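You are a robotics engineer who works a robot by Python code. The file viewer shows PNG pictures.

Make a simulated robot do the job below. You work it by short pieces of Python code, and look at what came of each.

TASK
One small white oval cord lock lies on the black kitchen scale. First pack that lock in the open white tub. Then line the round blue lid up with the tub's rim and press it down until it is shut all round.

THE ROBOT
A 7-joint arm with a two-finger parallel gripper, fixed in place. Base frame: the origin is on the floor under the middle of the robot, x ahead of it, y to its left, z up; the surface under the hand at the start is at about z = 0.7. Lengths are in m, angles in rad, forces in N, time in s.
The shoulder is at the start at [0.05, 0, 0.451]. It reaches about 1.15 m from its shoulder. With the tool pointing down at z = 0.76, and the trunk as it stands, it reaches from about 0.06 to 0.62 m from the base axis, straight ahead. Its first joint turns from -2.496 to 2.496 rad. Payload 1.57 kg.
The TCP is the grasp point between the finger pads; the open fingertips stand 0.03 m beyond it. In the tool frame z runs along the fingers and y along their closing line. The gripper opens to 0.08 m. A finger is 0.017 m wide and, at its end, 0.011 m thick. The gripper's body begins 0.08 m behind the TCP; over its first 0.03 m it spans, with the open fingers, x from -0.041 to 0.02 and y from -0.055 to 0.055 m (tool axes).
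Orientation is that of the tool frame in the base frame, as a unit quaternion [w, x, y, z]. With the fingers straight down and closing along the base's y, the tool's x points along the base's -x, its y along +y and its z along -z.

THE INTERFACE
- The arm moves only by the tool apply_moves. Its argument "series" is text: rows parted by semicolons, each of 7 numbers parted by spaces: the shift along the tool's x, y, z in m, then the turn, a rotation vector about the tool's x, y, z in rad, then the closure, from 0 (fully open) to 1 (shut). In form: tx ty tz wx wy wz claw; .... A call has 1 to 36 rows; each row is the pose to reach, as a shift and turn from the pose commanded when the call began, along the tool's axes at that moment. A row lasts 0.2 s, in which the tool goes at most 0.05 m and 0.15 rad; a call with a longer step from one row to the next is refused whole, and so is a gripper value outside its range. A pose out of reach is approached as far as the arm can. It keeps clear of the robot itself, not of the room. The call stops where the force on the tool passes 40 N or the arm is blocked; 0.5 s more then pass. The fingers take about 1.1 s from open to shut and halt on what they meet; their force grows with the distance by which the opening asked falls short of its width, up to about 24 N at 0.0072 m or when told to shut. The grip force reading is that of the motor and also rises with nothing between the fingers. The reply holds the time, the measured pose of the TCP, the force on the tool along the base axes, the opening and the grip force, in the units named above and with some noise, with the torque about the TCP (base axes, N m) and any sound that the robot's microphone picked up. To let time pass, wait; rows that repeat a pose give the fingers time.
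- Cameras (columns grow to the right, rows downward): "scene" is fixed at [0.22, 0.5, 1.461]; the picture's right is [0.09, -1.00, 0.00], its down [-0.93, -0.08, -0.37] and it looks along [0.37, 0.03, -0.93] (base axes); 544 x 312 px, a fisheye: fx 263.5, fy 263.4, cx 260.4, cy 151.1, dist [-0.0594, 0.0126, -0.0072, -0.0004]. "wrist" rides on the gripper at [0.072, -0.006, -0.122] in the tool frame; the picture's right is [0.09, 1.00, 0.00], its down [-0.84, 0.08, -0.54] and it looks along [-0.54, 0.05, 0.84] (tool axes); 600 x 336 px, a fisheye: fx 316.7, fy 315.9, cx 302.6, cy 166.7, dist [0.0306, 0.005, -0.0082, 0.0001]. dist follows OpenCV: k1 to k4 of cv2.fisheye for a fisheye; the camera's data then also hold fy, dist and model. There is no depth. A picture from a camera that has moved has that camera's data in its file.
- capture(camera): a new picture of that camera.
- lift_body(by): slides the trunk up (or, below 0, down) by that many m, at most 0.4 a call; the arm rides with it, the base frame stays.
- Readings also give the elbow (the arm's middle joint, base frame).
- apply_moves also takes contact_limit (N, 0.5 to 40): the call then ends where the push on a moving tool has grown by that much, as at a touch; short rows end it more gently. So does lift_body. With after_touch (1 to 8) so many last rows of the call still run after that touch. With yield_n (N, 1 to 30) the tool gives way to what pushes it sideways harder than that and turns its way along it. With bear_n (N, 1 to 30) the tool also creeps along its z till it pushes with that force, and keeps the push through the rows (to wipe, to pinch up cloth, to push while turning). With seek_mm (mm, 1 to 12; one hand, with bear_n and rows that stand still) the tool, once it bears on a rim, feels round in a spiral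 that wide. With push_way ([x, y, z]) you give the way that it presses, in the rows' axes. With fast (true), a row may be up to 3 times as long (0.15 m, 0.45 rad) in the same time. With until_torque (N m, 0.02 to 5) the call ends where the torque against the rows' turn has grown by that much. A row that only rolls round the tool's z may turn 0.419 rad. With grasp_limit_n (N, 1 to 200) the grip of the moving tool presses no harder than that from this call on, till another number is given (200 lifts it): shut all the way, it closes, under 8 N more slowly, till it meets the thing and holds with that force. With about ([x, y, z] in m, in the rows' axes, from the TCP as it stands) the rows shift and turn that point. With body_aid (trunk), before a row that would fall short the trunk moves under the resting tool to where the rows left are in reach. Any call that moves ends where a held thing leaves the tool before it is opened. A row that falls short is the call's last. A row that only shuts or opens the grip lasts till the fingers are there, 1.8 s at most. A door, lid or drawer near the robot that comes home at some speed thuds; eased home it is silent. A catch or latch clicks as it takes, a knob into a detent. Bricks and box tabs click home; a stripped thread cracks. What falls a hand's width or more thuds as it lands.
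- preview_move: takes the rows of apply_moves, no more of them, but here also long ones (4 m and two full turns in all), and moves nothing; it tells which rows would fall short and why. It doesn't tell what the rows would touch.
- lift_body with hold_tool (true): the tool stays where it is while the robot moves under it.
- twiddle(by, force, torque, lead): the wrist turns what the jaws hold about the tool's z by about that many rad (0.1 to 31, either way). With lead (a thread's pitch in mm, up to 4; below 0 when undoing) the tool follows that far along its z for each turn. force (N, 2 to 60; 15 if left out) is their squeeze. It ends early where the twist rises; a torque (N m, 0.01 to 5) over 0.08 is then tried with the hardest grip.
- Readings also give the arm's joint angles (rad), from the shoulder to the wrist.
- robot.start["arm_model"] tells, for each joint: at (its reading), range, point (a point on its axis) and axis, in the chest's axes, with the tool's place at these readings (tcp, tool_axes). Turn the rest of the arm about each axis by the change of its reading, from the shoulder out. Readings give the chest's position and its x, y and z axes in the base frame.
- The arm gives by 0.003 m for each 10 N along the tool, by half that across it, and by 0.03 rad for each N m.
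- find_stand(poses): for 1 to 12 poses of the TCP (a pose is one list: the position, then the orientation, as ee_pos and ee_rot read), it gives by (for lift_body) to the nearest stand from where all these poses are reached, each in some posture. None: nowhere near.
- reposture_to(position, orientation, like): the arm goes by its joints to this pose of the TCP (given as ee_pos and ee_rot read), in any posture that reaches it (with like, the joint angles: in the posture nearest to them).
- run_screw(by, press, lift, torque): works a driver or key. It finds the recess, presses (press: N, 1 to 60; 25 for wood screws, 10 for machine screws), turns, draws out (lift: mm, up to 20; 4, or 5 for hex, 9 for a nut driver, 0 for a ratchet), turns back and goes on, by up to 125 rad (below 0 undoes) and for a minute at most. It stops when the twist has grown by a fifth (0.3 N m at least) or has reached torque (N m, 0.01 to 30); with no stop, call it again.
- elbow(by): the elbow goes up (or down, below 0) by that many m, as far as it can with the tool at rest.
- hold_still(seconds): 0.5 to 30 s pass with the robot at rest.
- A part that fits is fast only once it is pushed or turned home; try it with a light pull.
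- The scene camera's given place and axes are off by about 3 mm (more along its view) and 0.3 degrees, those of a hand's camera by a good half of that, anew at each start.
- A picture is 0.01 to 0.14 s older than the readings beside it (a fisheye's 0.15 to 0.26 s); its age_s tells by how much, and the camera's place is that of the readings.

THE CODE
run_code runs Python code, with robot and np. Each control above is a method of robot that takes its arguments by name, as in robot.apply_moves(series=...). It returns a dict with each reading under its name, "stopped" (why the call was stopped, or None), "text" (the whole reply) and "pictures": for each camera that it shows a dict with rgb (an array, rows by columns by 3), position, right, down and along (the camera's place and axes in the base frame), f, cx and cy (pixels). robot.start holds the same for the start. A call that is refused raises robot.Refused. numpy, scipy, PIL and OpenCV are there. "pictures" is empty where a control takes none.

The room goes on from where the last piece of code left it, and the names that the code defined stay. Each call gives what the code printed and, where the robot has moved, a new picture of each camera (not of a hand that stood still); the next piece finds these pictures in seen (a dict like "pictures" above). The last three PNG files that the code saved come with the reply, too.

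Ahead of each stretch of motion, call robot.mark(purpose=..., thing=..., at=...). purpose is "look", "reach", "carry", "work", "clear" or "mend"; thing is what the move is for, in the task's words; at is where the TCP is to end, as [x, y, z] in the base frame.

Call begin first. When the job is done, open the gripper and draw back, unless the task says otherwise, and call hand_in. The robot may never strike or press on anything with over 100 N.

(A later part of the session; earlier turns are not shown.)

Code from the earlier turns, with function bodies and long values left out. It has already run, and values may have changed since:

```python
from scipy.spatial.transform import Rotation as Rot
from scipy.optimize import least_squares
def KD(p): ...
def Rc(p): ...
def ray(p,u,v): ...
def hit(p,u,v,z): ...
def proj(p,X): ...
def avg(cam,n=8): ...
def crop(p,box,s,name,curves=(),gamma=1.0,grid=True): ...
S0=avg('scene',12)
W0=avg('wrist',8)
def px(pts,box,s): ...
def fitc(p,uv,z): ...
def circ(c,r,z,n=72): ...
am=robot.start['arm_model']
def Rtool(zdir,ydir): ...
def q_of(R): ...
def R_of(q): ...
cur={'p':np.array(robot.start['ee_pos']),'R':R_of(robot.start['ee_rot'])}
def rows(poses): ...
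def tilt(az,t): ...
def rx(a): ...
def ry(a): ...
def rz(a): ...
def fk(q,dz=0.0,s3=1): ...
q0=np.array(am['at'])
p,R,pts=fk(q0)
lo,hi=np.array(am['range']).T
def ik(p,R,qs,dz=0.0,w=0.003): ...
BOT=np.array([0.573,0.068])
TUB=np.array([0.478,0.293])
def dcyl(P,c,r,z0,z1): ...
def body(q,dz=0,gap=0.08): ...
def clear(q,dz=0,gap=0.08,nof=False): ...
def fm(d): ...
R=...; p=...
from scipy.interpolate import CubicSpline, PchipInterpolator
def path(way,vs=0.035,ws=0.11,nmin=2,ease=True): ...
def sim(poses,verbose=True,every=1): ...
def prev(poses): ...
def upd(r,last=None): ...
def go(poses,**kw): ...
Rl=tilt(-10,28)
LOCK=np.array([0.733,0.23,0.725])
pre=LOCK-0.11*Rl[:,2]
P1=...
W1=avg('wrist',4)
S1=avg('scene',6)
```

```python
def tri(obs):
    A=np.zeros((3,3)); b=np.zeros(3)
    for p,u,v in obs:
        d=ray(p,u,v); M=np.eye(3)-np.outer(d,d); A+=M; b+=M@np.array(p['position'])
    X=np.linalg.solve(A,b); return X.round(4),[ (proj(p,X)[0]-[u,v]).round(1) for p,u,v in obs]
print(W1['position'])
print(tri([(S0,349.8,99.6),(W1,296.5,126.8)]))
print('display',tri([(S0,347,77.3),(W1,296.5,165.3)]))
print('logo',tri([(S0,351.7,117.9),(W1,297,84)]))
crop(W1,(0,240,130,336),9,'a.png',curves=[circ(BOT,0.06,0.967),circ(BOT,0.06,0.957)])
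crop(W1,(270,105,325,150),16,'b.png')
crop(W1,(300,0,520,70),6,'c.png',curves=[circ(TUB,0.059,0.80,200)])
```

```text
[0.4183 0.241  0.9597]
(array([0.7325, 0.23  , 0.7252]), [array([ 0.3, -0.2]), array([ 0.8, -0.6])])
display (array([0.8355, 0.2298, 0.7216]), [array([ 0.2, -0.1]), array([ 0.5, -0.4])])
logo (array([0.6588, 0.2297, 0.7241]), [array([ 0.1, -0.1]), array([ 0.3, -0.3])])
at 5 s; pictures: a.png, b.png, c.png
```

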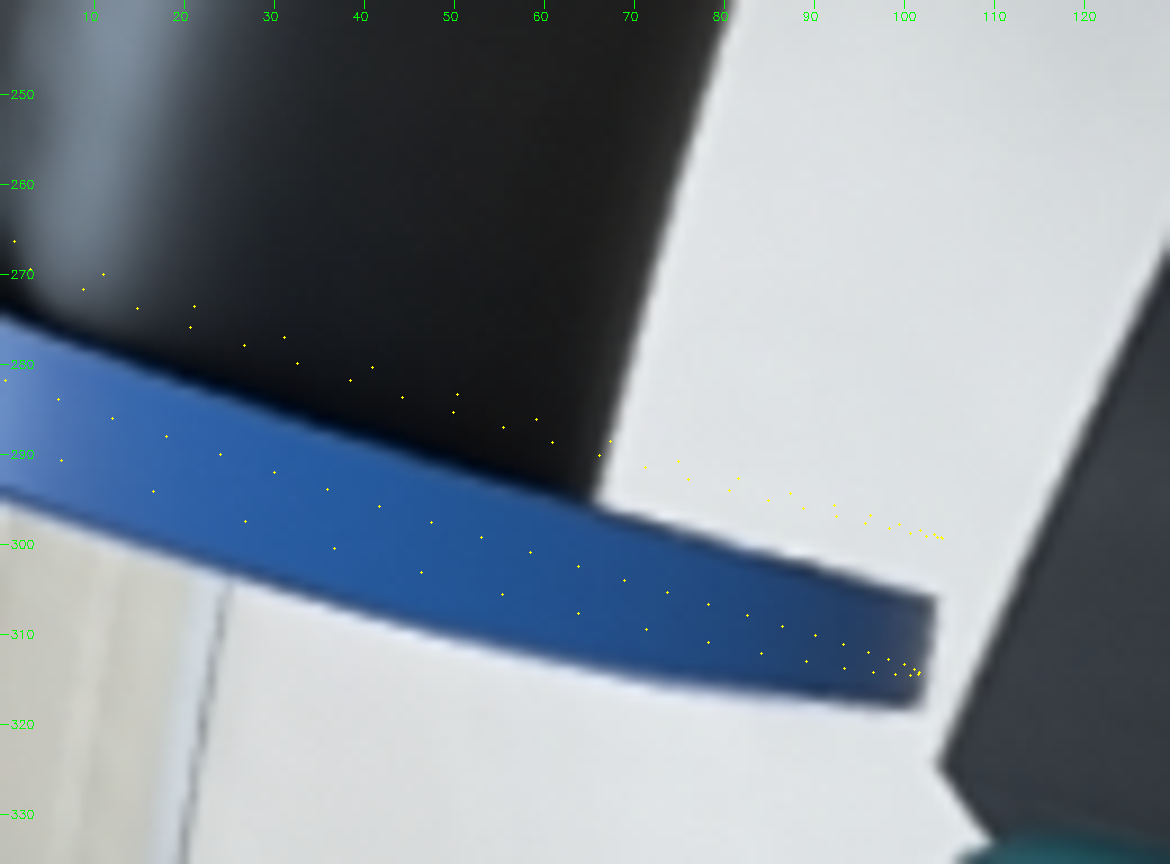

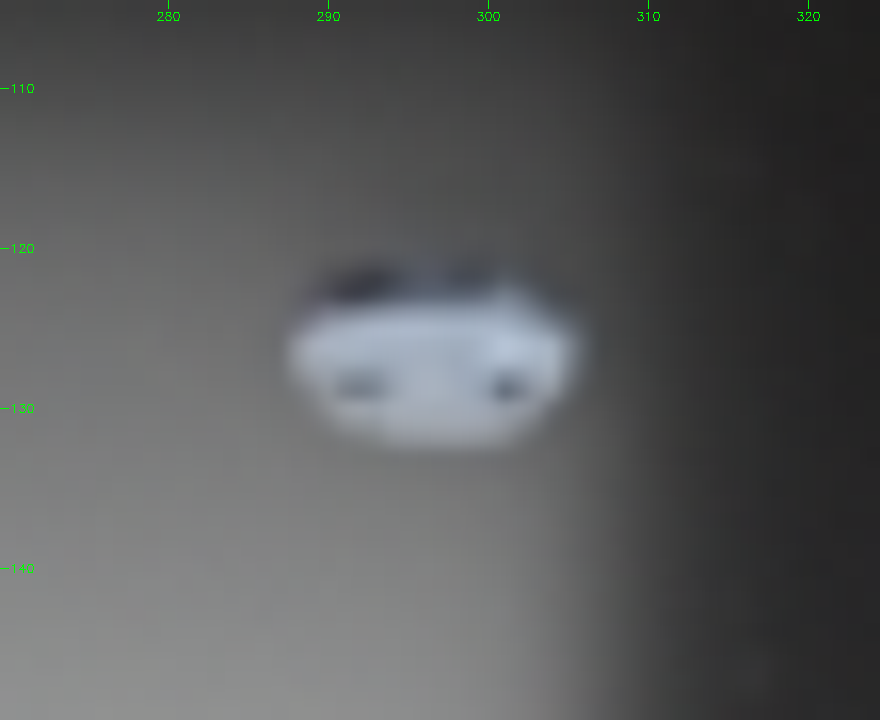

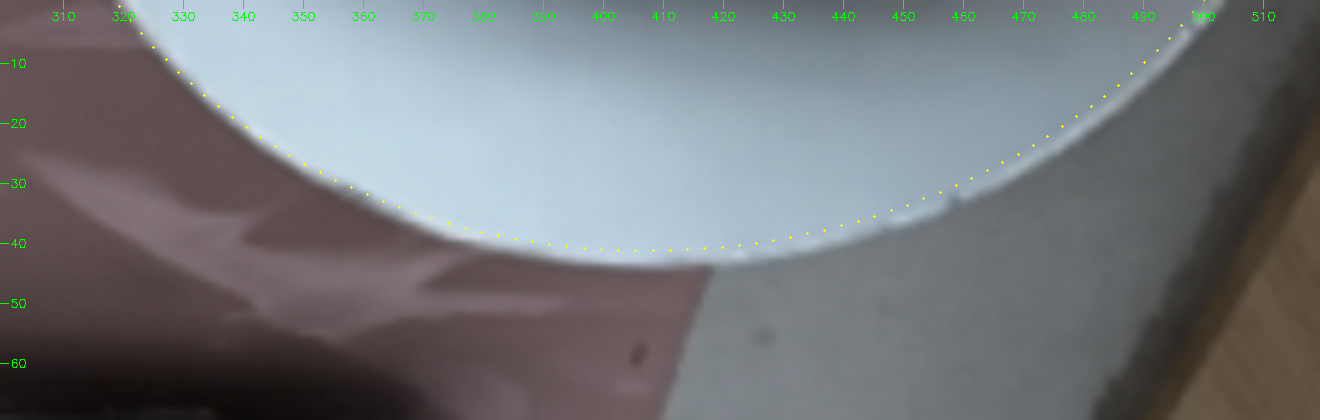

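```python
for u,v in [(570,270),(570,325),(955,303),(938,355),(528,270),(990,308)]:
    print((hit(W0,u/2.5,v/2.5,0.7058)-np.array(robot.start['ee_pos'])).round(4))
Rl=tilt(-3,27); LOCK=np.array([0.7325,0.230,0.725])
pre=LOCK-0.065*Rl[:,2]+np.array([0.003,0,0])
P2=path([((0.635,0.24,0.85),tilt(-4,28),0.47),(pre,Rl,0.5)])
sim(P2); print(prev(P2+[(LOCK-0.03*Rl[:,2]+np.array([0.006,0,0]),Rl,0.5)]))
```

```text
[-0.0059 -0.0408 -0.03  ]
[ 0.0072 -0.0411 -0.03  ]
[-0.0058  0.0422 -0.03  ]
[ 0.0072  0.041  -0.03  ]
[-0.0054 -0.0501 -0.03  ]
[-0.0056  0.0503 -0.03  ]
0 [0.55  0.24  0.879] [-0.    0.08 -0.26  0.16  0.35  0.57  0.47] e0.0000 lid 0.056 bot 0.076 tub 0.057 tab 0.141
1 [0.573 0.24  0.874] [ 0.02  0.1  -0.26  0.14  0.33  0.57  0.48] e0.0000 lid 0.052 bot 0.072 tub 0.066 tab 0.131
2 [0.604 0.24  0.864] [ 0.04  0.13 -0.26  0.11  0.31  0.58  0.5 ] e0.0000 lid 0.055 bot 0.075 tub 0.084 tab 0.115
3 [0.634 0.24  0.85 ] [ 0.06  0.17 -0.26  0.08  0.27  0.59  0.51] e0.0000 lid 0.059 bot 0.076 tub 0.100 tab 0.097
4 [0.662 0.239 0.832] [ 0.07  0.2  -0.26  0.06  0.25  0.59  0.52] e0.0000 lid 0.060 bot 0.076 tub 0.084 tab 0.082
5 [0.686 0.235 0.809] [ 0.08  0.22 -0.27  0.06  0.23  0.58  0.51] e0.0000 lid 0.063 bot 0.078 tub 0.069 tab 0.069
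6 [0.7   0.233 0.791] [ 0.09  0.23 -0.27  0.06  0.22  0.56  0.5 ] e0.0000 lid 0.056 bot 0.076 tub 0.061 tab 0.062
7 [0.706 0.232 0.783] [ 0.09  0.23 -0.27  0.06  0.22  0.56  0.49] e0.0000 lid 0.050 bot 0.070 tub 0.059 tab 0.054
every row is in reach
at 5 s; pictures: scene, wrist
```

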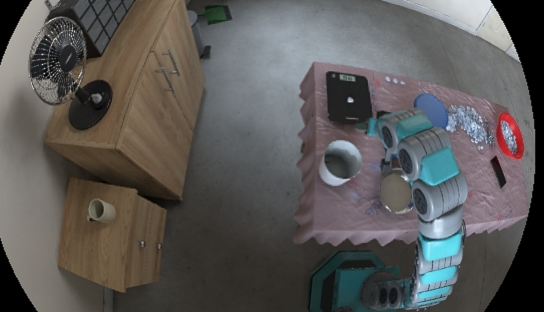

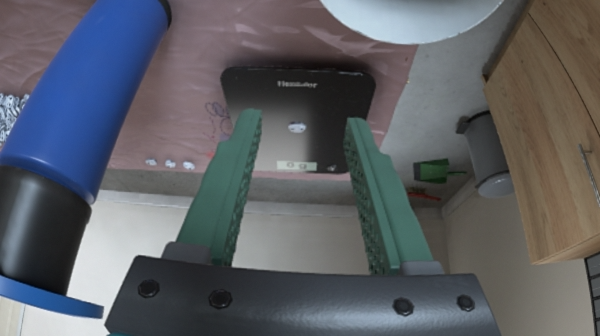

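```python
r=go(P2)
W2=avg('wrist',4); S2=avg('scene',6)
crop(W2,(220,50,390,170),7,'w.png',curves=[[LOCK]]); crop(S2,(310,50,470,190),6,'s.png')
```

```text
t: 6.8
ee_pos: [0.7051, 0.2311, 0.7853]
ee_rot: [0.234, 0.024, 0.972, -0.006]
force: [0.0, 0.7, 0.2]
torque: [0.05, 0.01, -0.03]
finger_gap: 0.0411
grip_force: 0.1
joint angles: [0.086, 0.227, -0.264, 0.065, 0.222, 0.555, 0.483]
elbow: [0.3725, 0.1356, 0.955]
joints allow a turn about the tool's z of: [2.443, -3.491]
trunk travel left (down, up): [-0.171, 0.039]
chest position: [0.0013, 0.001, 0.5351]
chest axes: [[1.0, 0.0, -0.0022], [0.0, 1.0, -0.002], [0.0022, 0.002, 1.0]]
err [-0.0009 -0.0004  0.0024] [-0.0005 -0.0012  0.0029] lid 0.050 bot 0.070 tub 0.061 tab 0.058
at 7 s; pictures: scene, wrist, w.png, s.png
```

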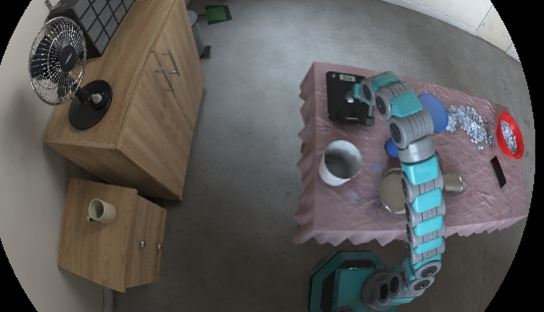

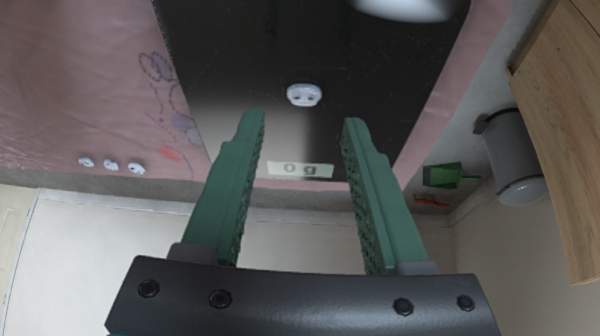

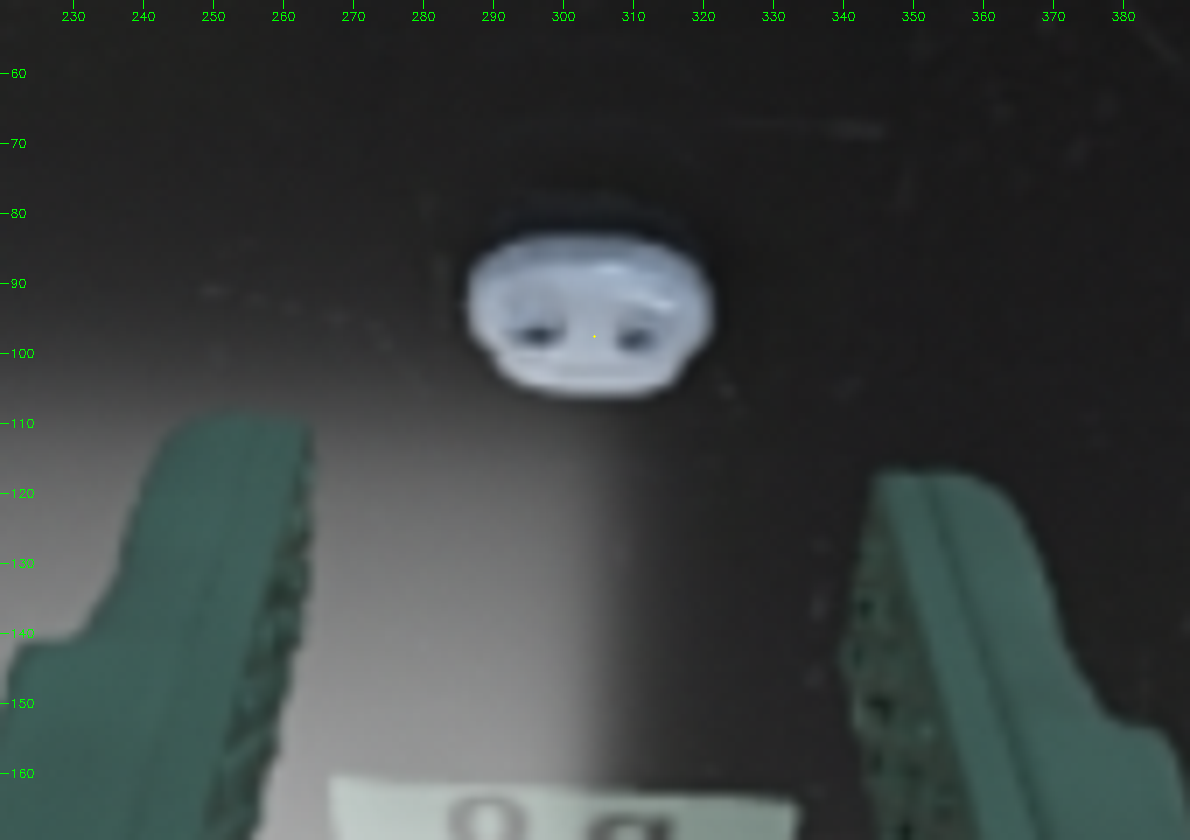

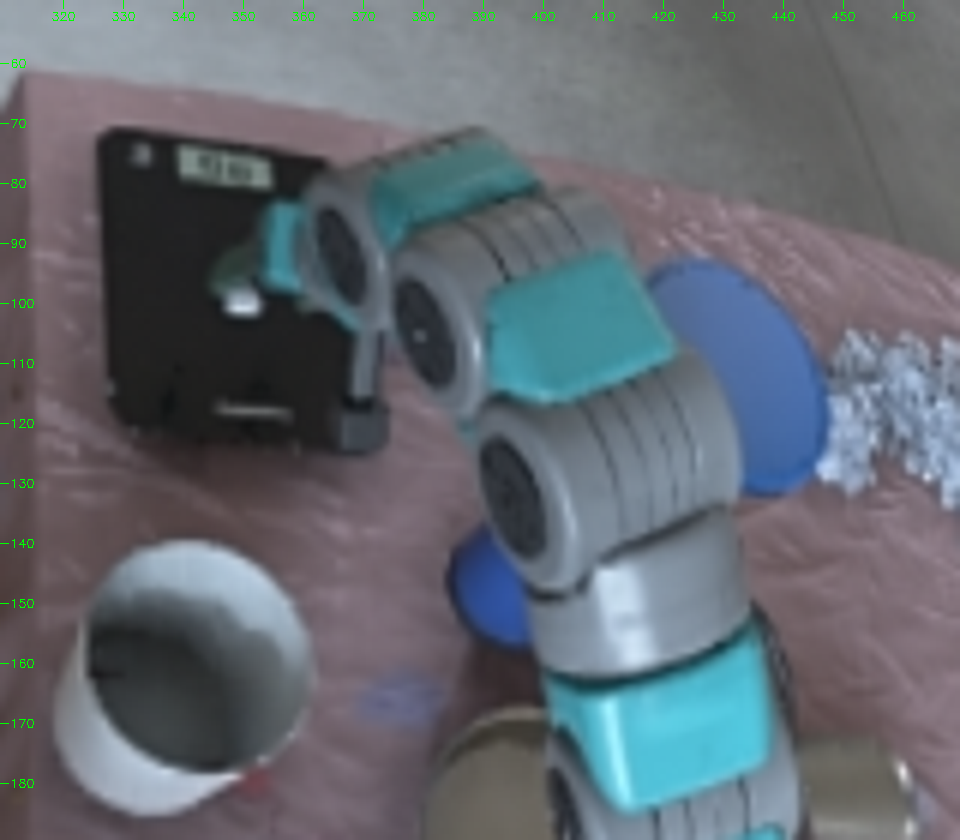

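```python
print(tri([(S0,349.8,99.6),(W2,303.8,94.5)]))
print(tri([(S0,349.8,99.6),(W1,296.5,127.3)]))
print('display',tri([(S0,347,77.3),(W2,300.3,169.5)]))
for z in (0.722,0.724,0.726): print(z,hit(W2,286.3,92,z).round(4),hit(W2,321.3,94,z).round(4))
```

```text
(array([0.7351, 0.2294, 0.7201]), [array([-0.,  0.]), array([-0.1,  0.1])])
(array([0.7319, 0.2302, 0.7263]), [array([ 0.3, -0.2]), array([ 0.9, -0.7])])
display (array([0.8385, 0.2293, 0.717 ]), [array([-0.1,  0. ]), array([-0.2,  0.2])])
0.722 [0.7314 0.2184 0.722 ] [0.7316 0.2405 0.722 ]
0.724 [0.7293 0.2185 0.724 ] [0.7294 0.2404 0.724 ]
0.726 [0.7272 0.2187 0.726 ] [0.7273 0.2402 0.726 ]
at 7 s; pictures: none, as the robot has not moved
```

```python
import time
def blob(p,box,th=130):
    x0,y0,x1,y1=box; a=p['rgb'][y0:y1,x0:x1,2].astype(float); m=a>th; v,u=np.nonzero(m); return round(u.mean()+x0,2),round(v.mean()+y0,2),m.sum()
print(blob(W2,(280,75,330,108)),W2['position'],W2['along'])
time.sleep(0.5)
for i in range(3):
    c=robot.capture(camera='wrist'); p=c['pictures']['wrist']; print(c.keys(),blob(p,(280,75,330,108)),p['position'],p['along'],p['age_s'])
print(fk(cur['q'],cur['dz'])[:2])
crop(W2,(60,140,160,190),10,'a.png'); crop(W1,(130,140,210,180),12,'b.png'); crop(S0,(378,68,412,92),24,'c.png')
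```

```text
(np.float64(303.52), np.float64(94.62), np.int64(566)) [0.5851 0.2303 0.8611] [ 0.8643  0.0041 -0.5029]
dict_keys(['stopped', 'text', 'taken', 'pictures']) (np.float64(303.68), np.float64(94.88), np.int64(541)) [0.5851 0.2303 0.8611] [ 0.8643  0.0041 -0.5029] 0.16
dict_keys(['stopped', 'text', 'taken', 'pictures']) (np.float64(303.54), np.float64(94.61), np.int64(580)) [0.5851 0.2303 0.8611] [ 0.8643  0.0041 -0.5029] 0.16
dict_keys(['stopped', 'text', 'taken', 'pictures']) (np.float64(303.5), np.float64(94.58), np.int64(577)) [0.5851 0.2303 0.8611] [ 0.8643  0.0041 -0.5029] 0.16
(array([0.70397808, 0.2289764 , 0.78643938]), array([[-0.88877702,  0.05116808,  0.45547474],
       [ 0.04651512,  0.99868776, -0.02142681],
       [-0.45597341,  0.0021428 , -0.88999082]]))
at 7 s; pictures: a.png, b.png, c.png
```

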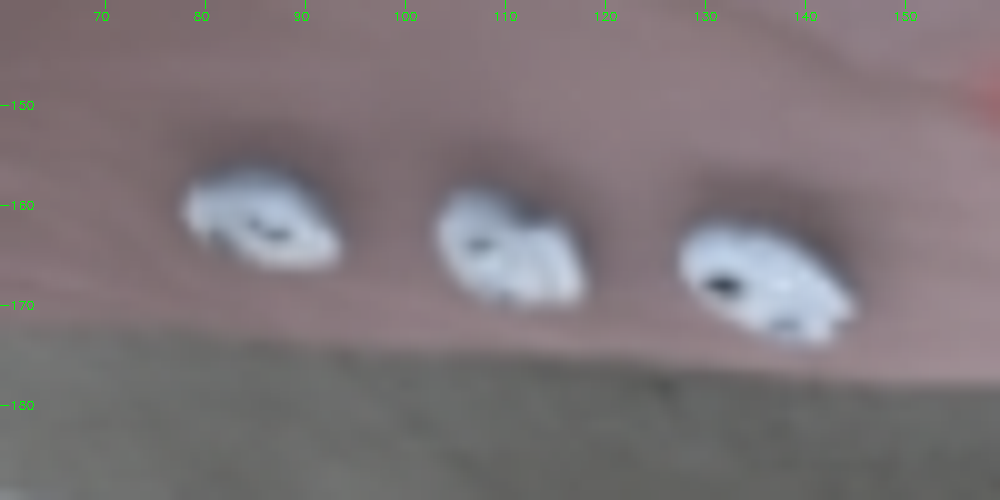

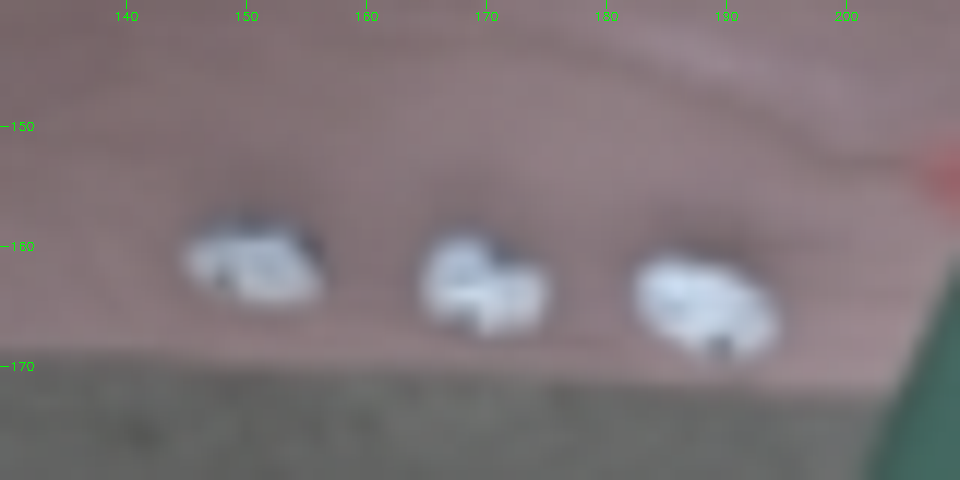

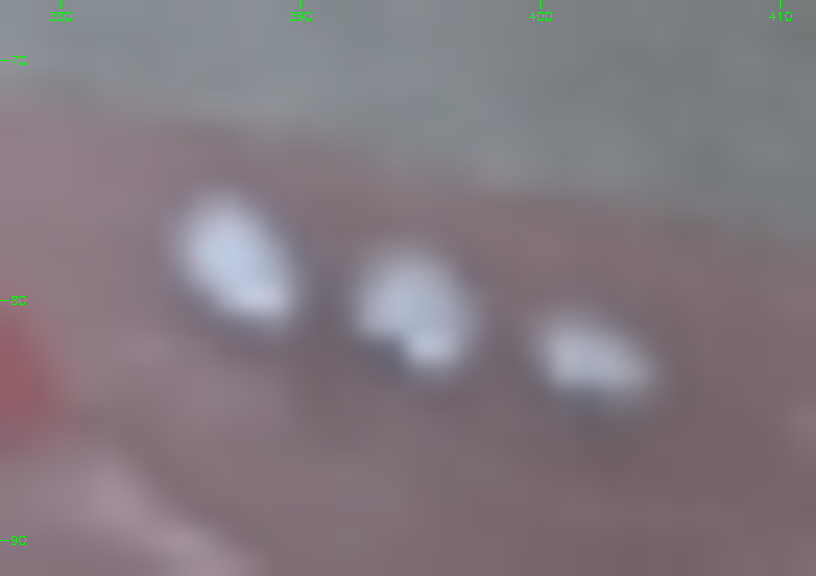

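```python
A=[((387.3,78.3),(188.2,165.2),(136,167.7)),((394.7,80.5),(169.6,163),(110.5,164.2)),((402.1,82.6),(150.6,161.3),(85.7,161.2))]
for s,a,b in A:
    print(tri([(S0,*s),(W1,*a)])[0],tri([(S0,*s),(W2,*b)])[0],tri([(W1,*a),(W2,*b)]))
print(W1['position'],W1['along'],W1['right'])
print(robot.start['pictures']['wrist']['position'])
for W,pp,qq in [(W0,[0.5332,-0.0436,0.7358],[0,0.001,1,0]),(W1,[0.539,0.2409,0.883],[0.24,0.031,0.97,-0.007]),(W2,[0.7051,0.2311,0.7853],[0.234,0.024,0.972,-0.006])]:
    R=R_of(qq); print((R.T@(W['position']-pp)).round(4),(R.T@W['along']).round(4),(R.T@W['right']).round(4))
crop(W1,(380,90,560,220),6,'a.png',gamma=0.6); crop(W2,(380,90,560,220),6,'b.png',gamma=0.6)
```

```text
[0.8778 0.0423 0.707 ] [0.8817 0.0402 0.7017] (array([0.8874, 0.036 , 0.7004]), [array([-0., -1.]), array([-0. ,  1.4])])
[0.8739 0.0077 0.7068] [0.8783 0.005  0.7011] (array([0.883 , 0.0011, 0.7001]), [array([ 0. , -0.9]), array([-0. ,  1.4])])
[ 0.8701 -0.0282  0.7074] [ 0.8748 -0.0314  0.7012] (array([ 0.8799, -0.0364,  0.7   ]), [array([ 0., -1.]), array([-0.1,  1.5])])
[0.4183 0.241  0.9597] [ 0.8709 -0.0056 -0.4915] [-0.0171  0.999  -0.0417]
[ 0.4617 -0.0504  0.86  ]
[ 0.0715 -0.0069 -0.1242] [-0.5392  0.0488  0.8408] [0.0925 0.9957 0.0015]
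[ 0.0708 -0.0075 -0.124 ] [-0.54    0.0491  0.8403] [9.130e-02 9.958e-01 5.000e-04]
[ 0.0722 -0.0068 -0.122 ] [-0.5396  0.0471  0.8406] [0.0899 0.9959 0.0019]
at 7 s; pictures: a.png, b.png
```

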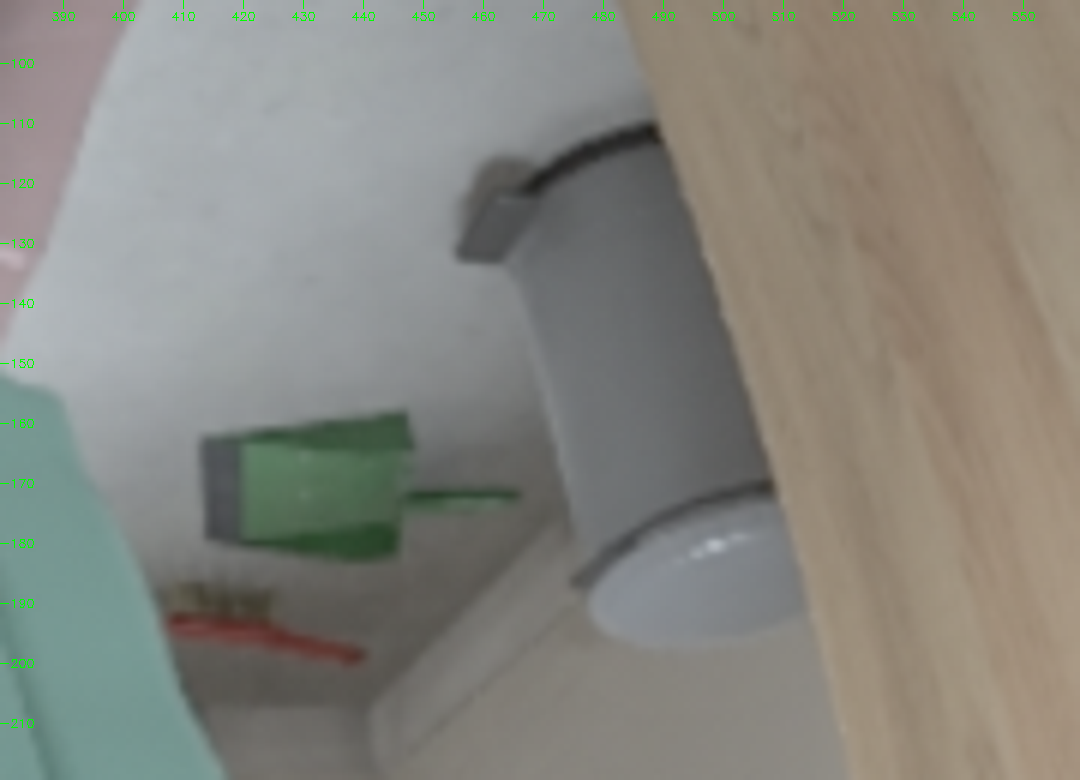

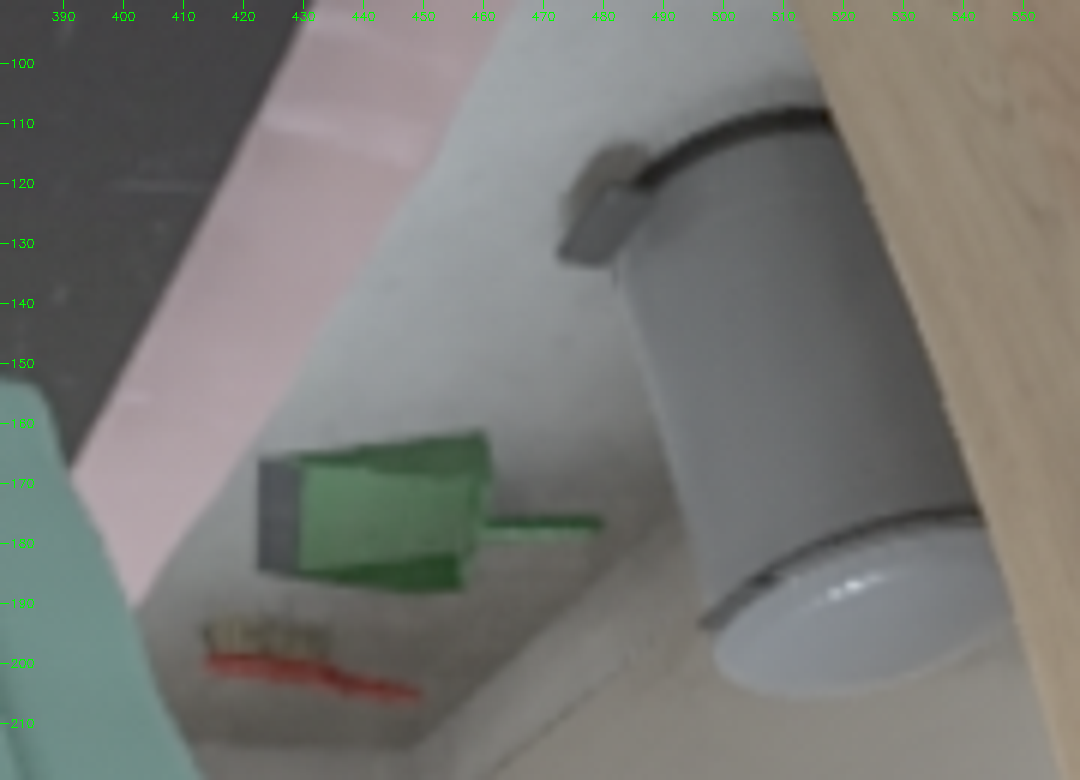

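```python
g=np.array([0.722,0.2303,0.755])
P3=path([(g,Rl,0.5)],vs=0.005,ease=False)+[(g-np.array([0,0,0.001*i]),Rl,0.5) for i in range(1,14)]
up=cur['R'].T@np.array([0,0,0.001])
ser=rows(P3)+'; %.5f %.5f %.5f 0 0 0 0.5'%tuple(up)
r=robot.apply_moves(series=ser,contact_limit=1.5,after_touch=1); print(r['text'])
upd(r); cur['R']=Rl
W3=avg('wrist',4); S3=avg('scene',6)
crop(W3,(230,70,380,170),8,'w.png'); crop(S3,(325,75,385,125),16,'s.png',gamma=0.7)
```

```text
t: 11.4
ee_pos: [0.7065, 0.2298, 0.7902]
ee_rot: [0.235, 0.026, 0.972, -0.006]
force: [0.8, 0.0, -0.8]
torque: [0.02, 0.02, 0.0]
finger_gap: 0.0411
grip_force: 0.1
joint angles: [0.08, 0.232, -0.258, 0.056, 0.208, 0.562, 0.485]
elbow: [0.3794, 0.1345, 0.9555]
joints allow a turn about the tool's z of: [2.443, -3.491]
a touch in row 17; it went on from row 21
trunk travel left (down, up): [-0.17, 0.04]
chest position: [0.0012, 0.0009, 0.5351]
chest axes: [[1.0, 0.0, -0.0022], [0.0, 1.0, -0.002], [0.0022, 0.002, 1.0]]
at 11 s; pictures: scene, wrist, w.png, s.png
```

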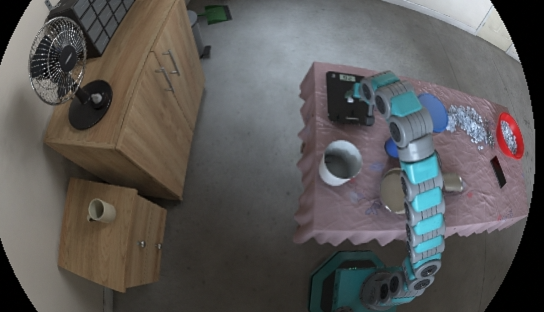

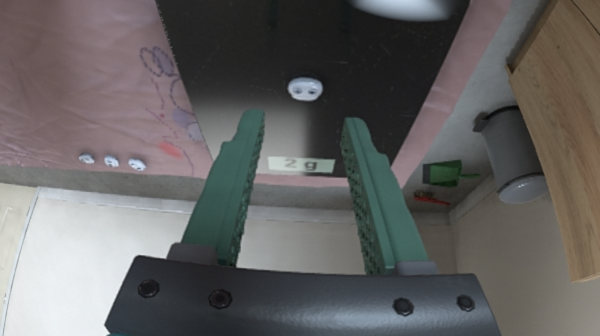

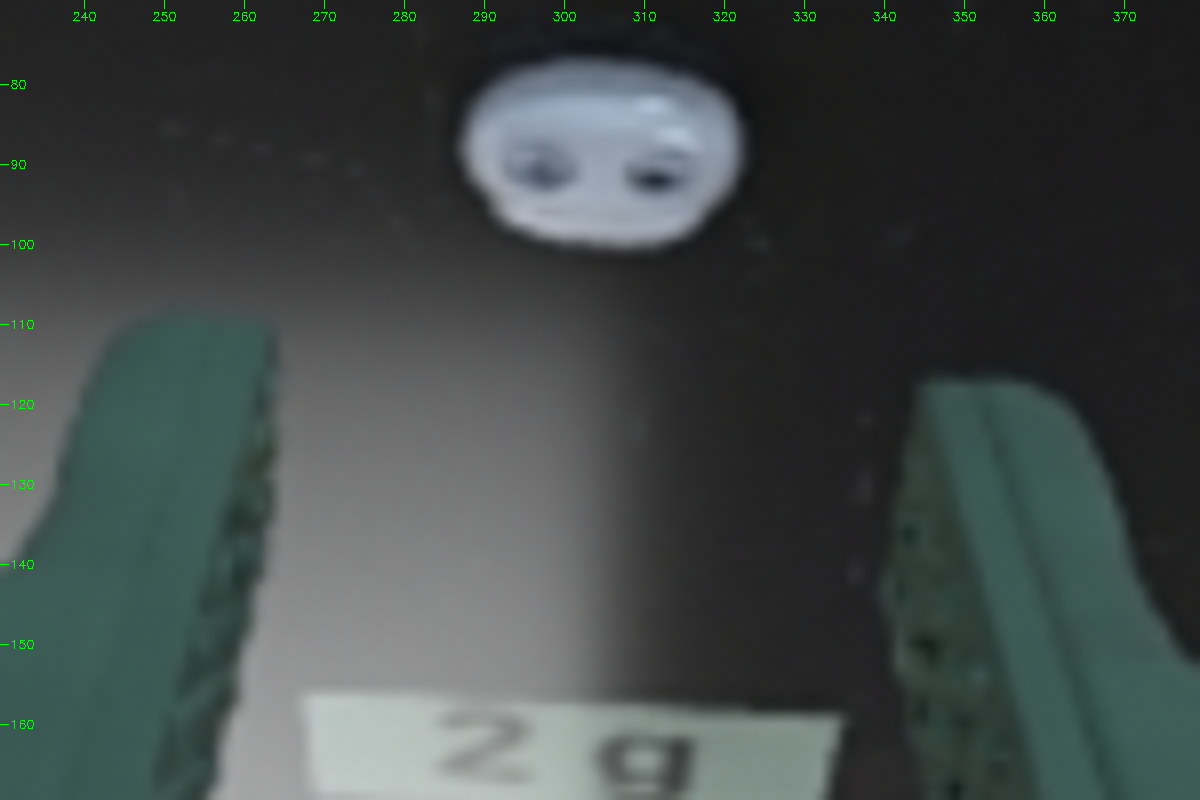

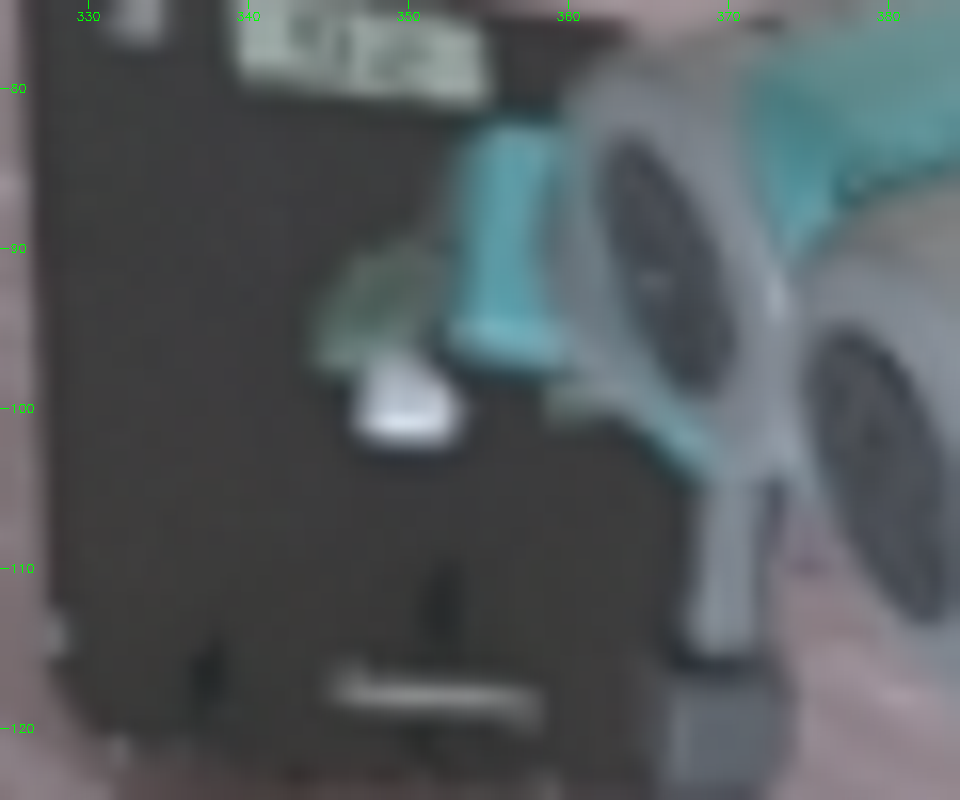

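```python
L3=hit(W3,304.8,87.5,0.7225); print(L3, W3['position'])
robot.mark(purpose='reach',thing='white cord lock on the scale',at=[0.7215,0.230,0.75])
tgt=cur['p']+np.array([0.015,0.0,-0.0404])
r=go(path([(tgt+np.array([-0.001,0,0.006]),Rl,0.5),(tgt,Rl,0.5)],vs=0.012))
W4=avg('wrist',4)
crop(W4,(230,70,380,170),8,'w.png')
```

```text
[0.7319046  0.22908215 0.7225    ] [0.5866 0.2289 0.8651]
t: 13.1
ee_pos: [0.7212, 0.2292, 0.7498]
ee_rot: [0.234, 0.025, 0.972, -0.007]
force: [1.0, -0.3, 0.4]
torque: [0.01, 0.03, 0.03]
finger_gap: 0.0411
grip_force: 0.0
joint angles: [0.08, 0.229, -0.271, 0.093, 0.218, 0.517, 0.475]
elbow: [0.385, 0.1381, 0.9409]
joints allow a turn about the tool's z of: [2.443, -3.491]
trunk travel left (down, up): [-0.17, 0.04]
chest position: [0.0013, 0.001, 0.5351]
chest axes: [[1.0, 0.0, -0.0022], [0.0, 1.0, -0.002], [0.0022, 0.002, 1.0]]
err [-0.0003 -0.0006  0.    ] [-0.002  -0.0012  0.0005] lid 0.037 bot 0.057 tub 0.052 tab 0.024
at 13 s; pictures: scene, wrist, w.png
```

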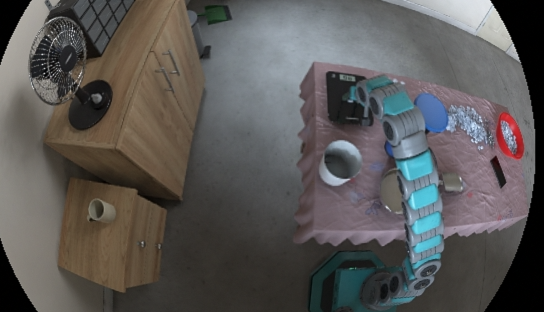

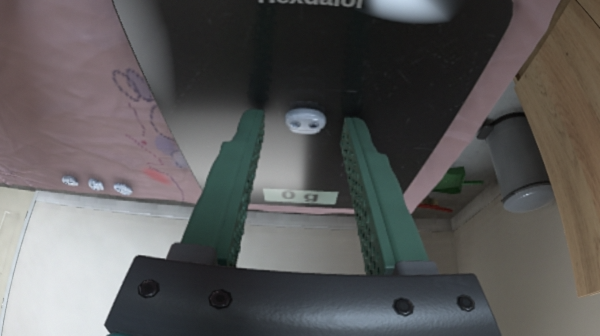

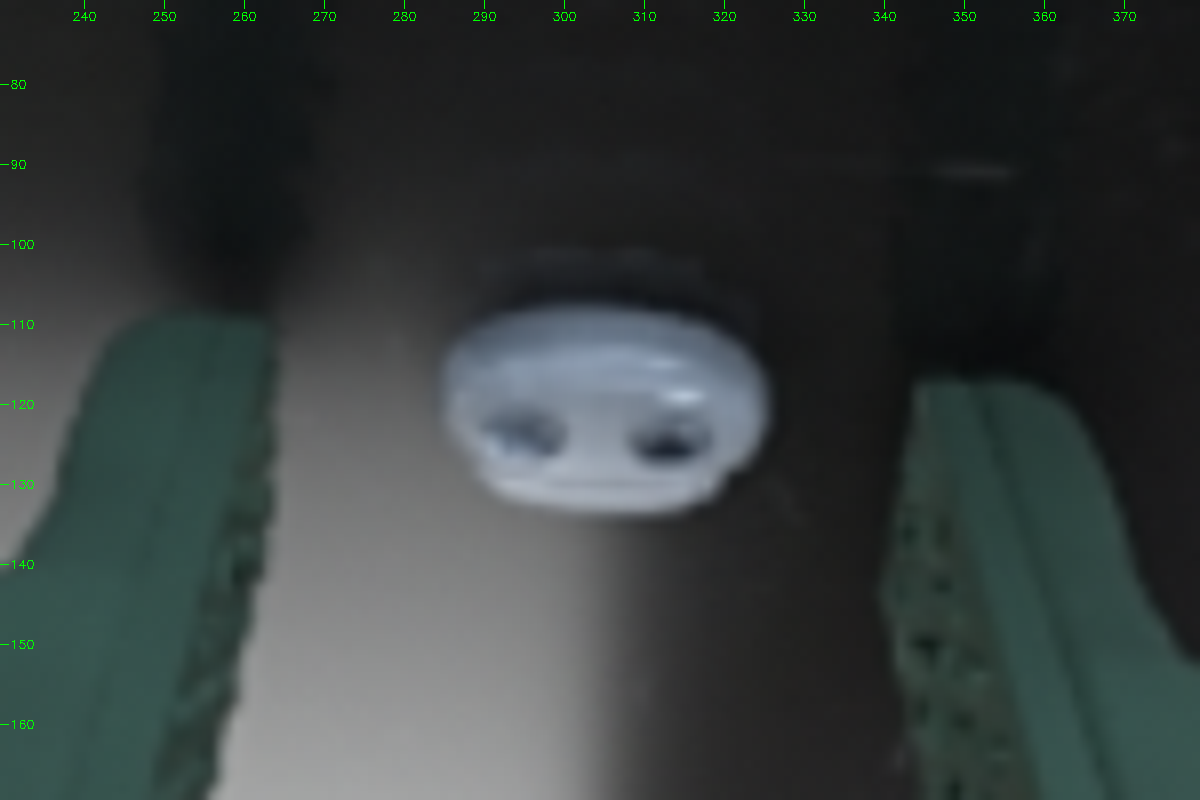

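```python
r=go([(cur['p'],Rl,1.0)],grasp_limit_n=9)
crop(avg('wrist',3),(230,70,380,170),8,'w.png')
Rt=tilt(10,8)
P5=path([((0.705,0.234,0.79),Rl,1),((0.61,0.262,0.86),tilt(0,24),1),((0.50,0.288,0.865),tilt(7,12),1),((0.468,0.292,0.845),Rt,1)])
sim(P5+[((0.474,0.293,0.80),Rt,1),((0.478,0.293,0.74),Rt,1)]); print(prev(P5+[((0.478,0.293,0.74),Rt,1)]))
```

```text
t: 16.0
ee_pos: [0.7212, 0.2305, 0.7502]
ee_rot: [0.231, 0.025, 0.973, -0.008]
force: [0.1, -0.3, 0.1]
mean force: [-0.09, 0.07, -0.12]
torque: [0.0, -0.01, -0.02]
finger_gap: 0.0001
grip_force: 5.2
joint angles: [0.079, 0.23, -0.271, 0.091, 0.215, 0.518, 0.478]
elbow: [0.3866, 0.1372, 0.9402]
joints allow a turn about the tool's z of: [2.443, -3.491]
trunk travel left (down, up): [-0.17, 0.04]
chest position: [0.0013, 0.001, 0.5351]
chest axes: [[1.0, 0.0, -0.0022], [0.0, 1.0, -0.002], [0.0022, 0.002, 1.0]]
err [-0.0003  0.0007  0.0004] [-0.0038  0.0051  0.    ] lid 0.038 bot 0.058 tub 0.052 tab 0.025
0 [0.719 0.23  0.759] [ 0.08  0.24 -0.27  0.08  0.21  0.53  0.48] e0.0000 lid 0.039 bot 0.059 tub 0.054 tab 0.030
1 [0.711 0.232 0.78 ] [ 0.07  0.24 -0.26  0.06  0.2   0.56  0.49] e0.0000 lid 0.048 bot 0.068 tub 0.060 tab 0.051
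2 [0.693 0.237 0.806] [ 0.06  0.24 -0.25  0.04  0.2   0.59  0.5 ] e0.0000 lid 0.064 bot 0.082 tub 0.070 tab 0.057
3 [0.671 0.244 0.828] [ 0.05  0.23 -0.25  0.02  0.21  0.62  0.51] e0.0000 lid 0.066 bot 0.081 tub 0.085 tab 0.061
4 [0.646 0.252 0.847] [ 0.03  0.22 -0.24  0.01  0.23  0.64  0.51] e0.0000 lid 0.065 bot 0.085 tub 0.102 tab 0.068
5 [0.618 0.26  0.859] [ 0.01  0.2  -0.24  0.03  0.26  0.65  0.51] e0.0000 lid 0.074 bot 0.092 tub 0.091 tab 0.081
6 [0.587 0.268 0.862] [-0.02  0.17 -0.23  0.05  0.3   0.65  0.49] e0.0000 lid 0.082 bot 0.102 tub 0.064 tab 0.095
7 [0.556 0.276 0.864] [-0.04  0.16 -0.23  0.06  0.34  0.67  0.48] e0.0000 lid 0.089 bot 0.109 tub 0.041 tab 0.101
8 [0.525 0.283 0.865] [-0.23  0.16 -0.16  0.09  0.23  0.68  0.46] e0.0002 lid 0.099 bot 0.119 tub 0.034 tab 0.107
9 [0.494 0.289 0.864] [-0.59  0.14 -0.02  0.12 -0.06  0.68  0.45] e0.0032 lid 0.111 bot 0.131 tub 0.031 tab 0.122
10 [0.475 0.291 0.851] [-0.62  0.14 -0.01  0.14 -0.05  0.68  0.44] e0.0002 lid 0.120 bot 0.139 tub 0.020 tab 0.120
11 [0.468 0.292 0.845] [-0.62  0.13 -0.01  0.15 -0.04  0.68  0.44] e0.0000 lid 0.123 bot 0.142 tub 0.014 tab 0.114
12 [0.474 0.293 0.8  ] [-0.62  0.11 -0.01  0.21 -0.04  0.61  0.44] e0.0000 lid 0.125 bot 0.141 tub -0.031 tab 0.069
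13 [0.478 0.293 0.74 ] [-0.62  0.1  -0.01  0.28 -0.04  0.53  0.45] e0.0000 lid 0.141 bot 0.140 tub -0.054 tab 0.009
every row is in reach
at 16 s; pictures: scene, wrist, w.png
```

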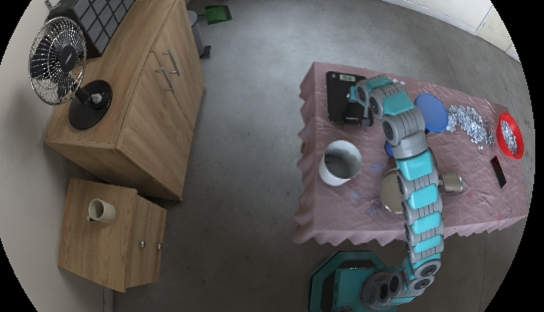

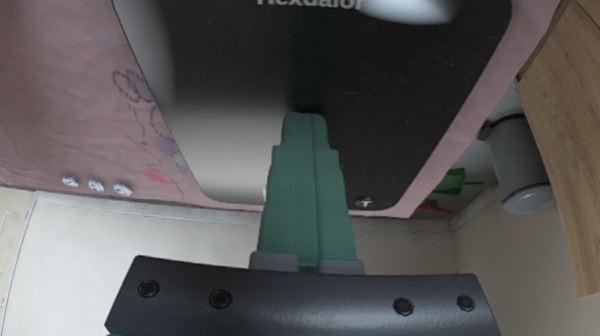

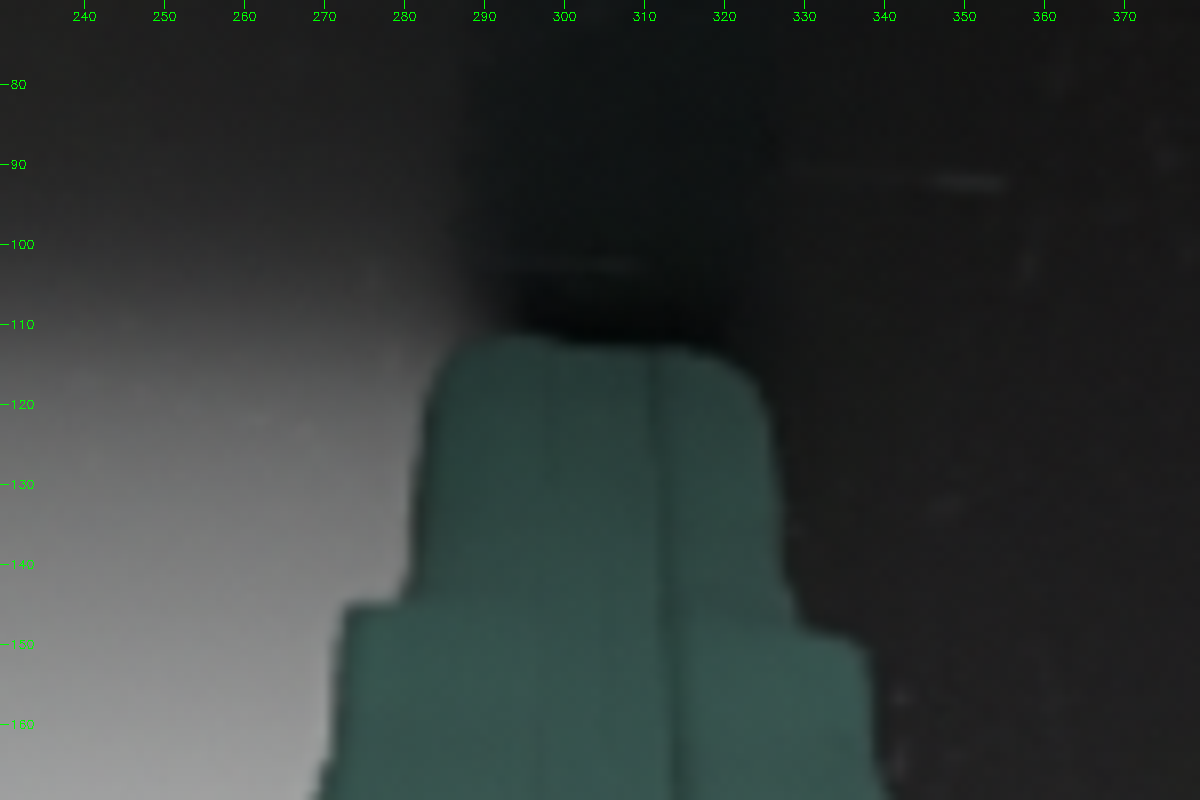

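```python
S4=avg('scene',8); crop(S4,(305,50,415,140),10,'s.png',gamma=0.7)
W5=avg('wrist',4); crop(W5,(0,0,600,336),2,'w.png',gamma=0.7)
```

```text
at 16 s; pictures: s.png, w.png
```

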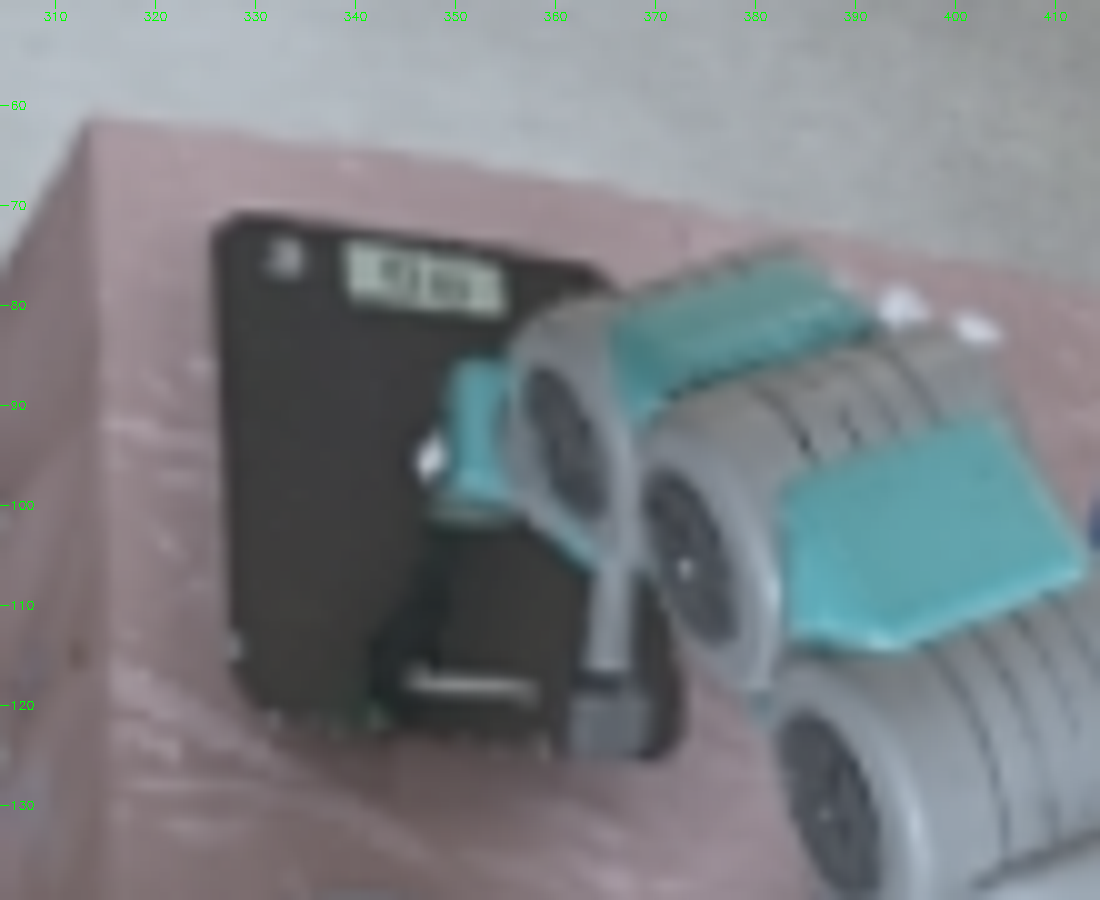

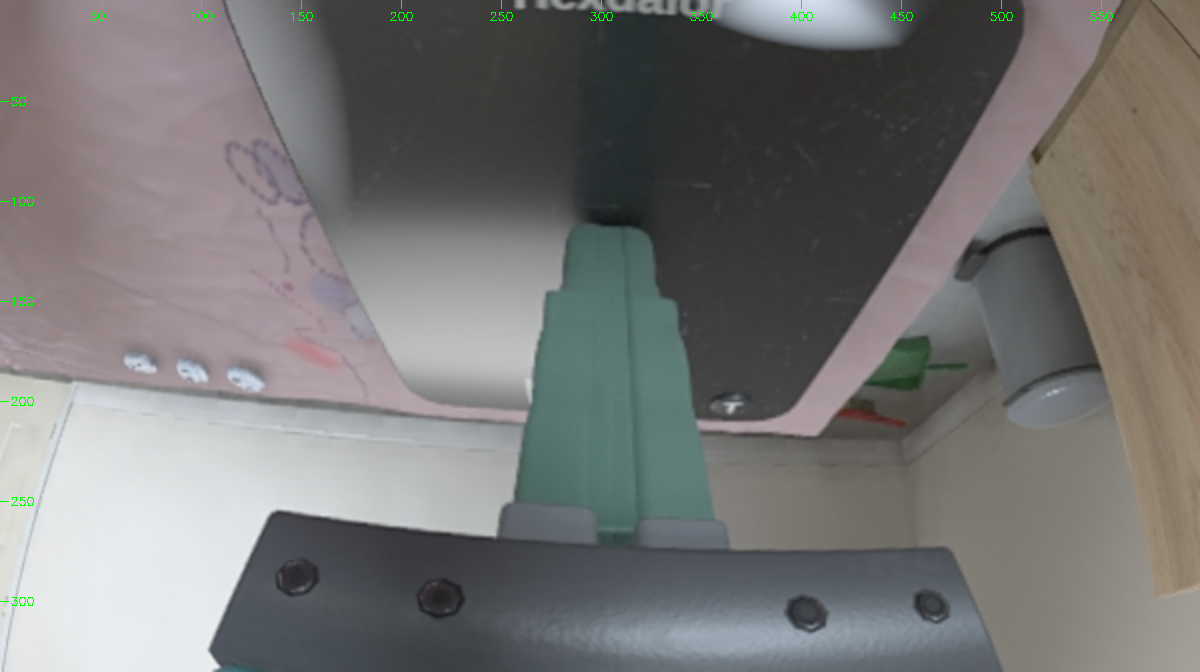

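```python
robot.mark(purpose='mend',thing='white cord lock on the scale',at=[0.73,0.23,0.768])
p0=cur['p'].copy()
r=go([(p0+[0,0,0.004],Rl,0.85),(p0+[0.002,0,0.011],Rl,0.65),(p0+[0.007,0,0.016],Rl,0.5),(p0+[0.009,0,0.018],Rl,0.5)])
W6=avg('wrist',4); S6=avg('scene',6)
crop(W6,(230,70,380,170),8,'w.png'); crop(S6,(325,75,385,125),16,'s.png',gamma=0.7)
```

```text
t: 17.1
ee_pos: [0.7304, 0.2289, 0.7686]
ee_rot: [0.232, 0.024, 0.972, -0.009]
force: [0.6, -0.1, 0.3]
torque: [-0.02, 0.02, -0.01]
finger_gap: 0.0402
grip_force: 0.0
joint angles: [0.082, 0.267, -0.26, 0.026, 0.157, 0.574, 0.497]
elbow: [0.4059, 0.1314, 0.9295]
joints allow a turn about the tool's z of: [2.443, -3.491]
trunk travel left (down, up): [-0.17, 0.04]
chest position: [0.0014, 0.0009, 0.5351]
chest axes: [[1.0, 0.0, -0.0024], [0.0, 1.0, -0.0019], [0.0024, 0.0019, 1.0]]
err [-0.0001 -0.0009  0.0008] [-0.0062  0.0028  0.0015] lid 0.032 bot 0.053 tub 0.068 tab 0.038
at 17 s; pictures: scene, wrist, w.png, s.png
```

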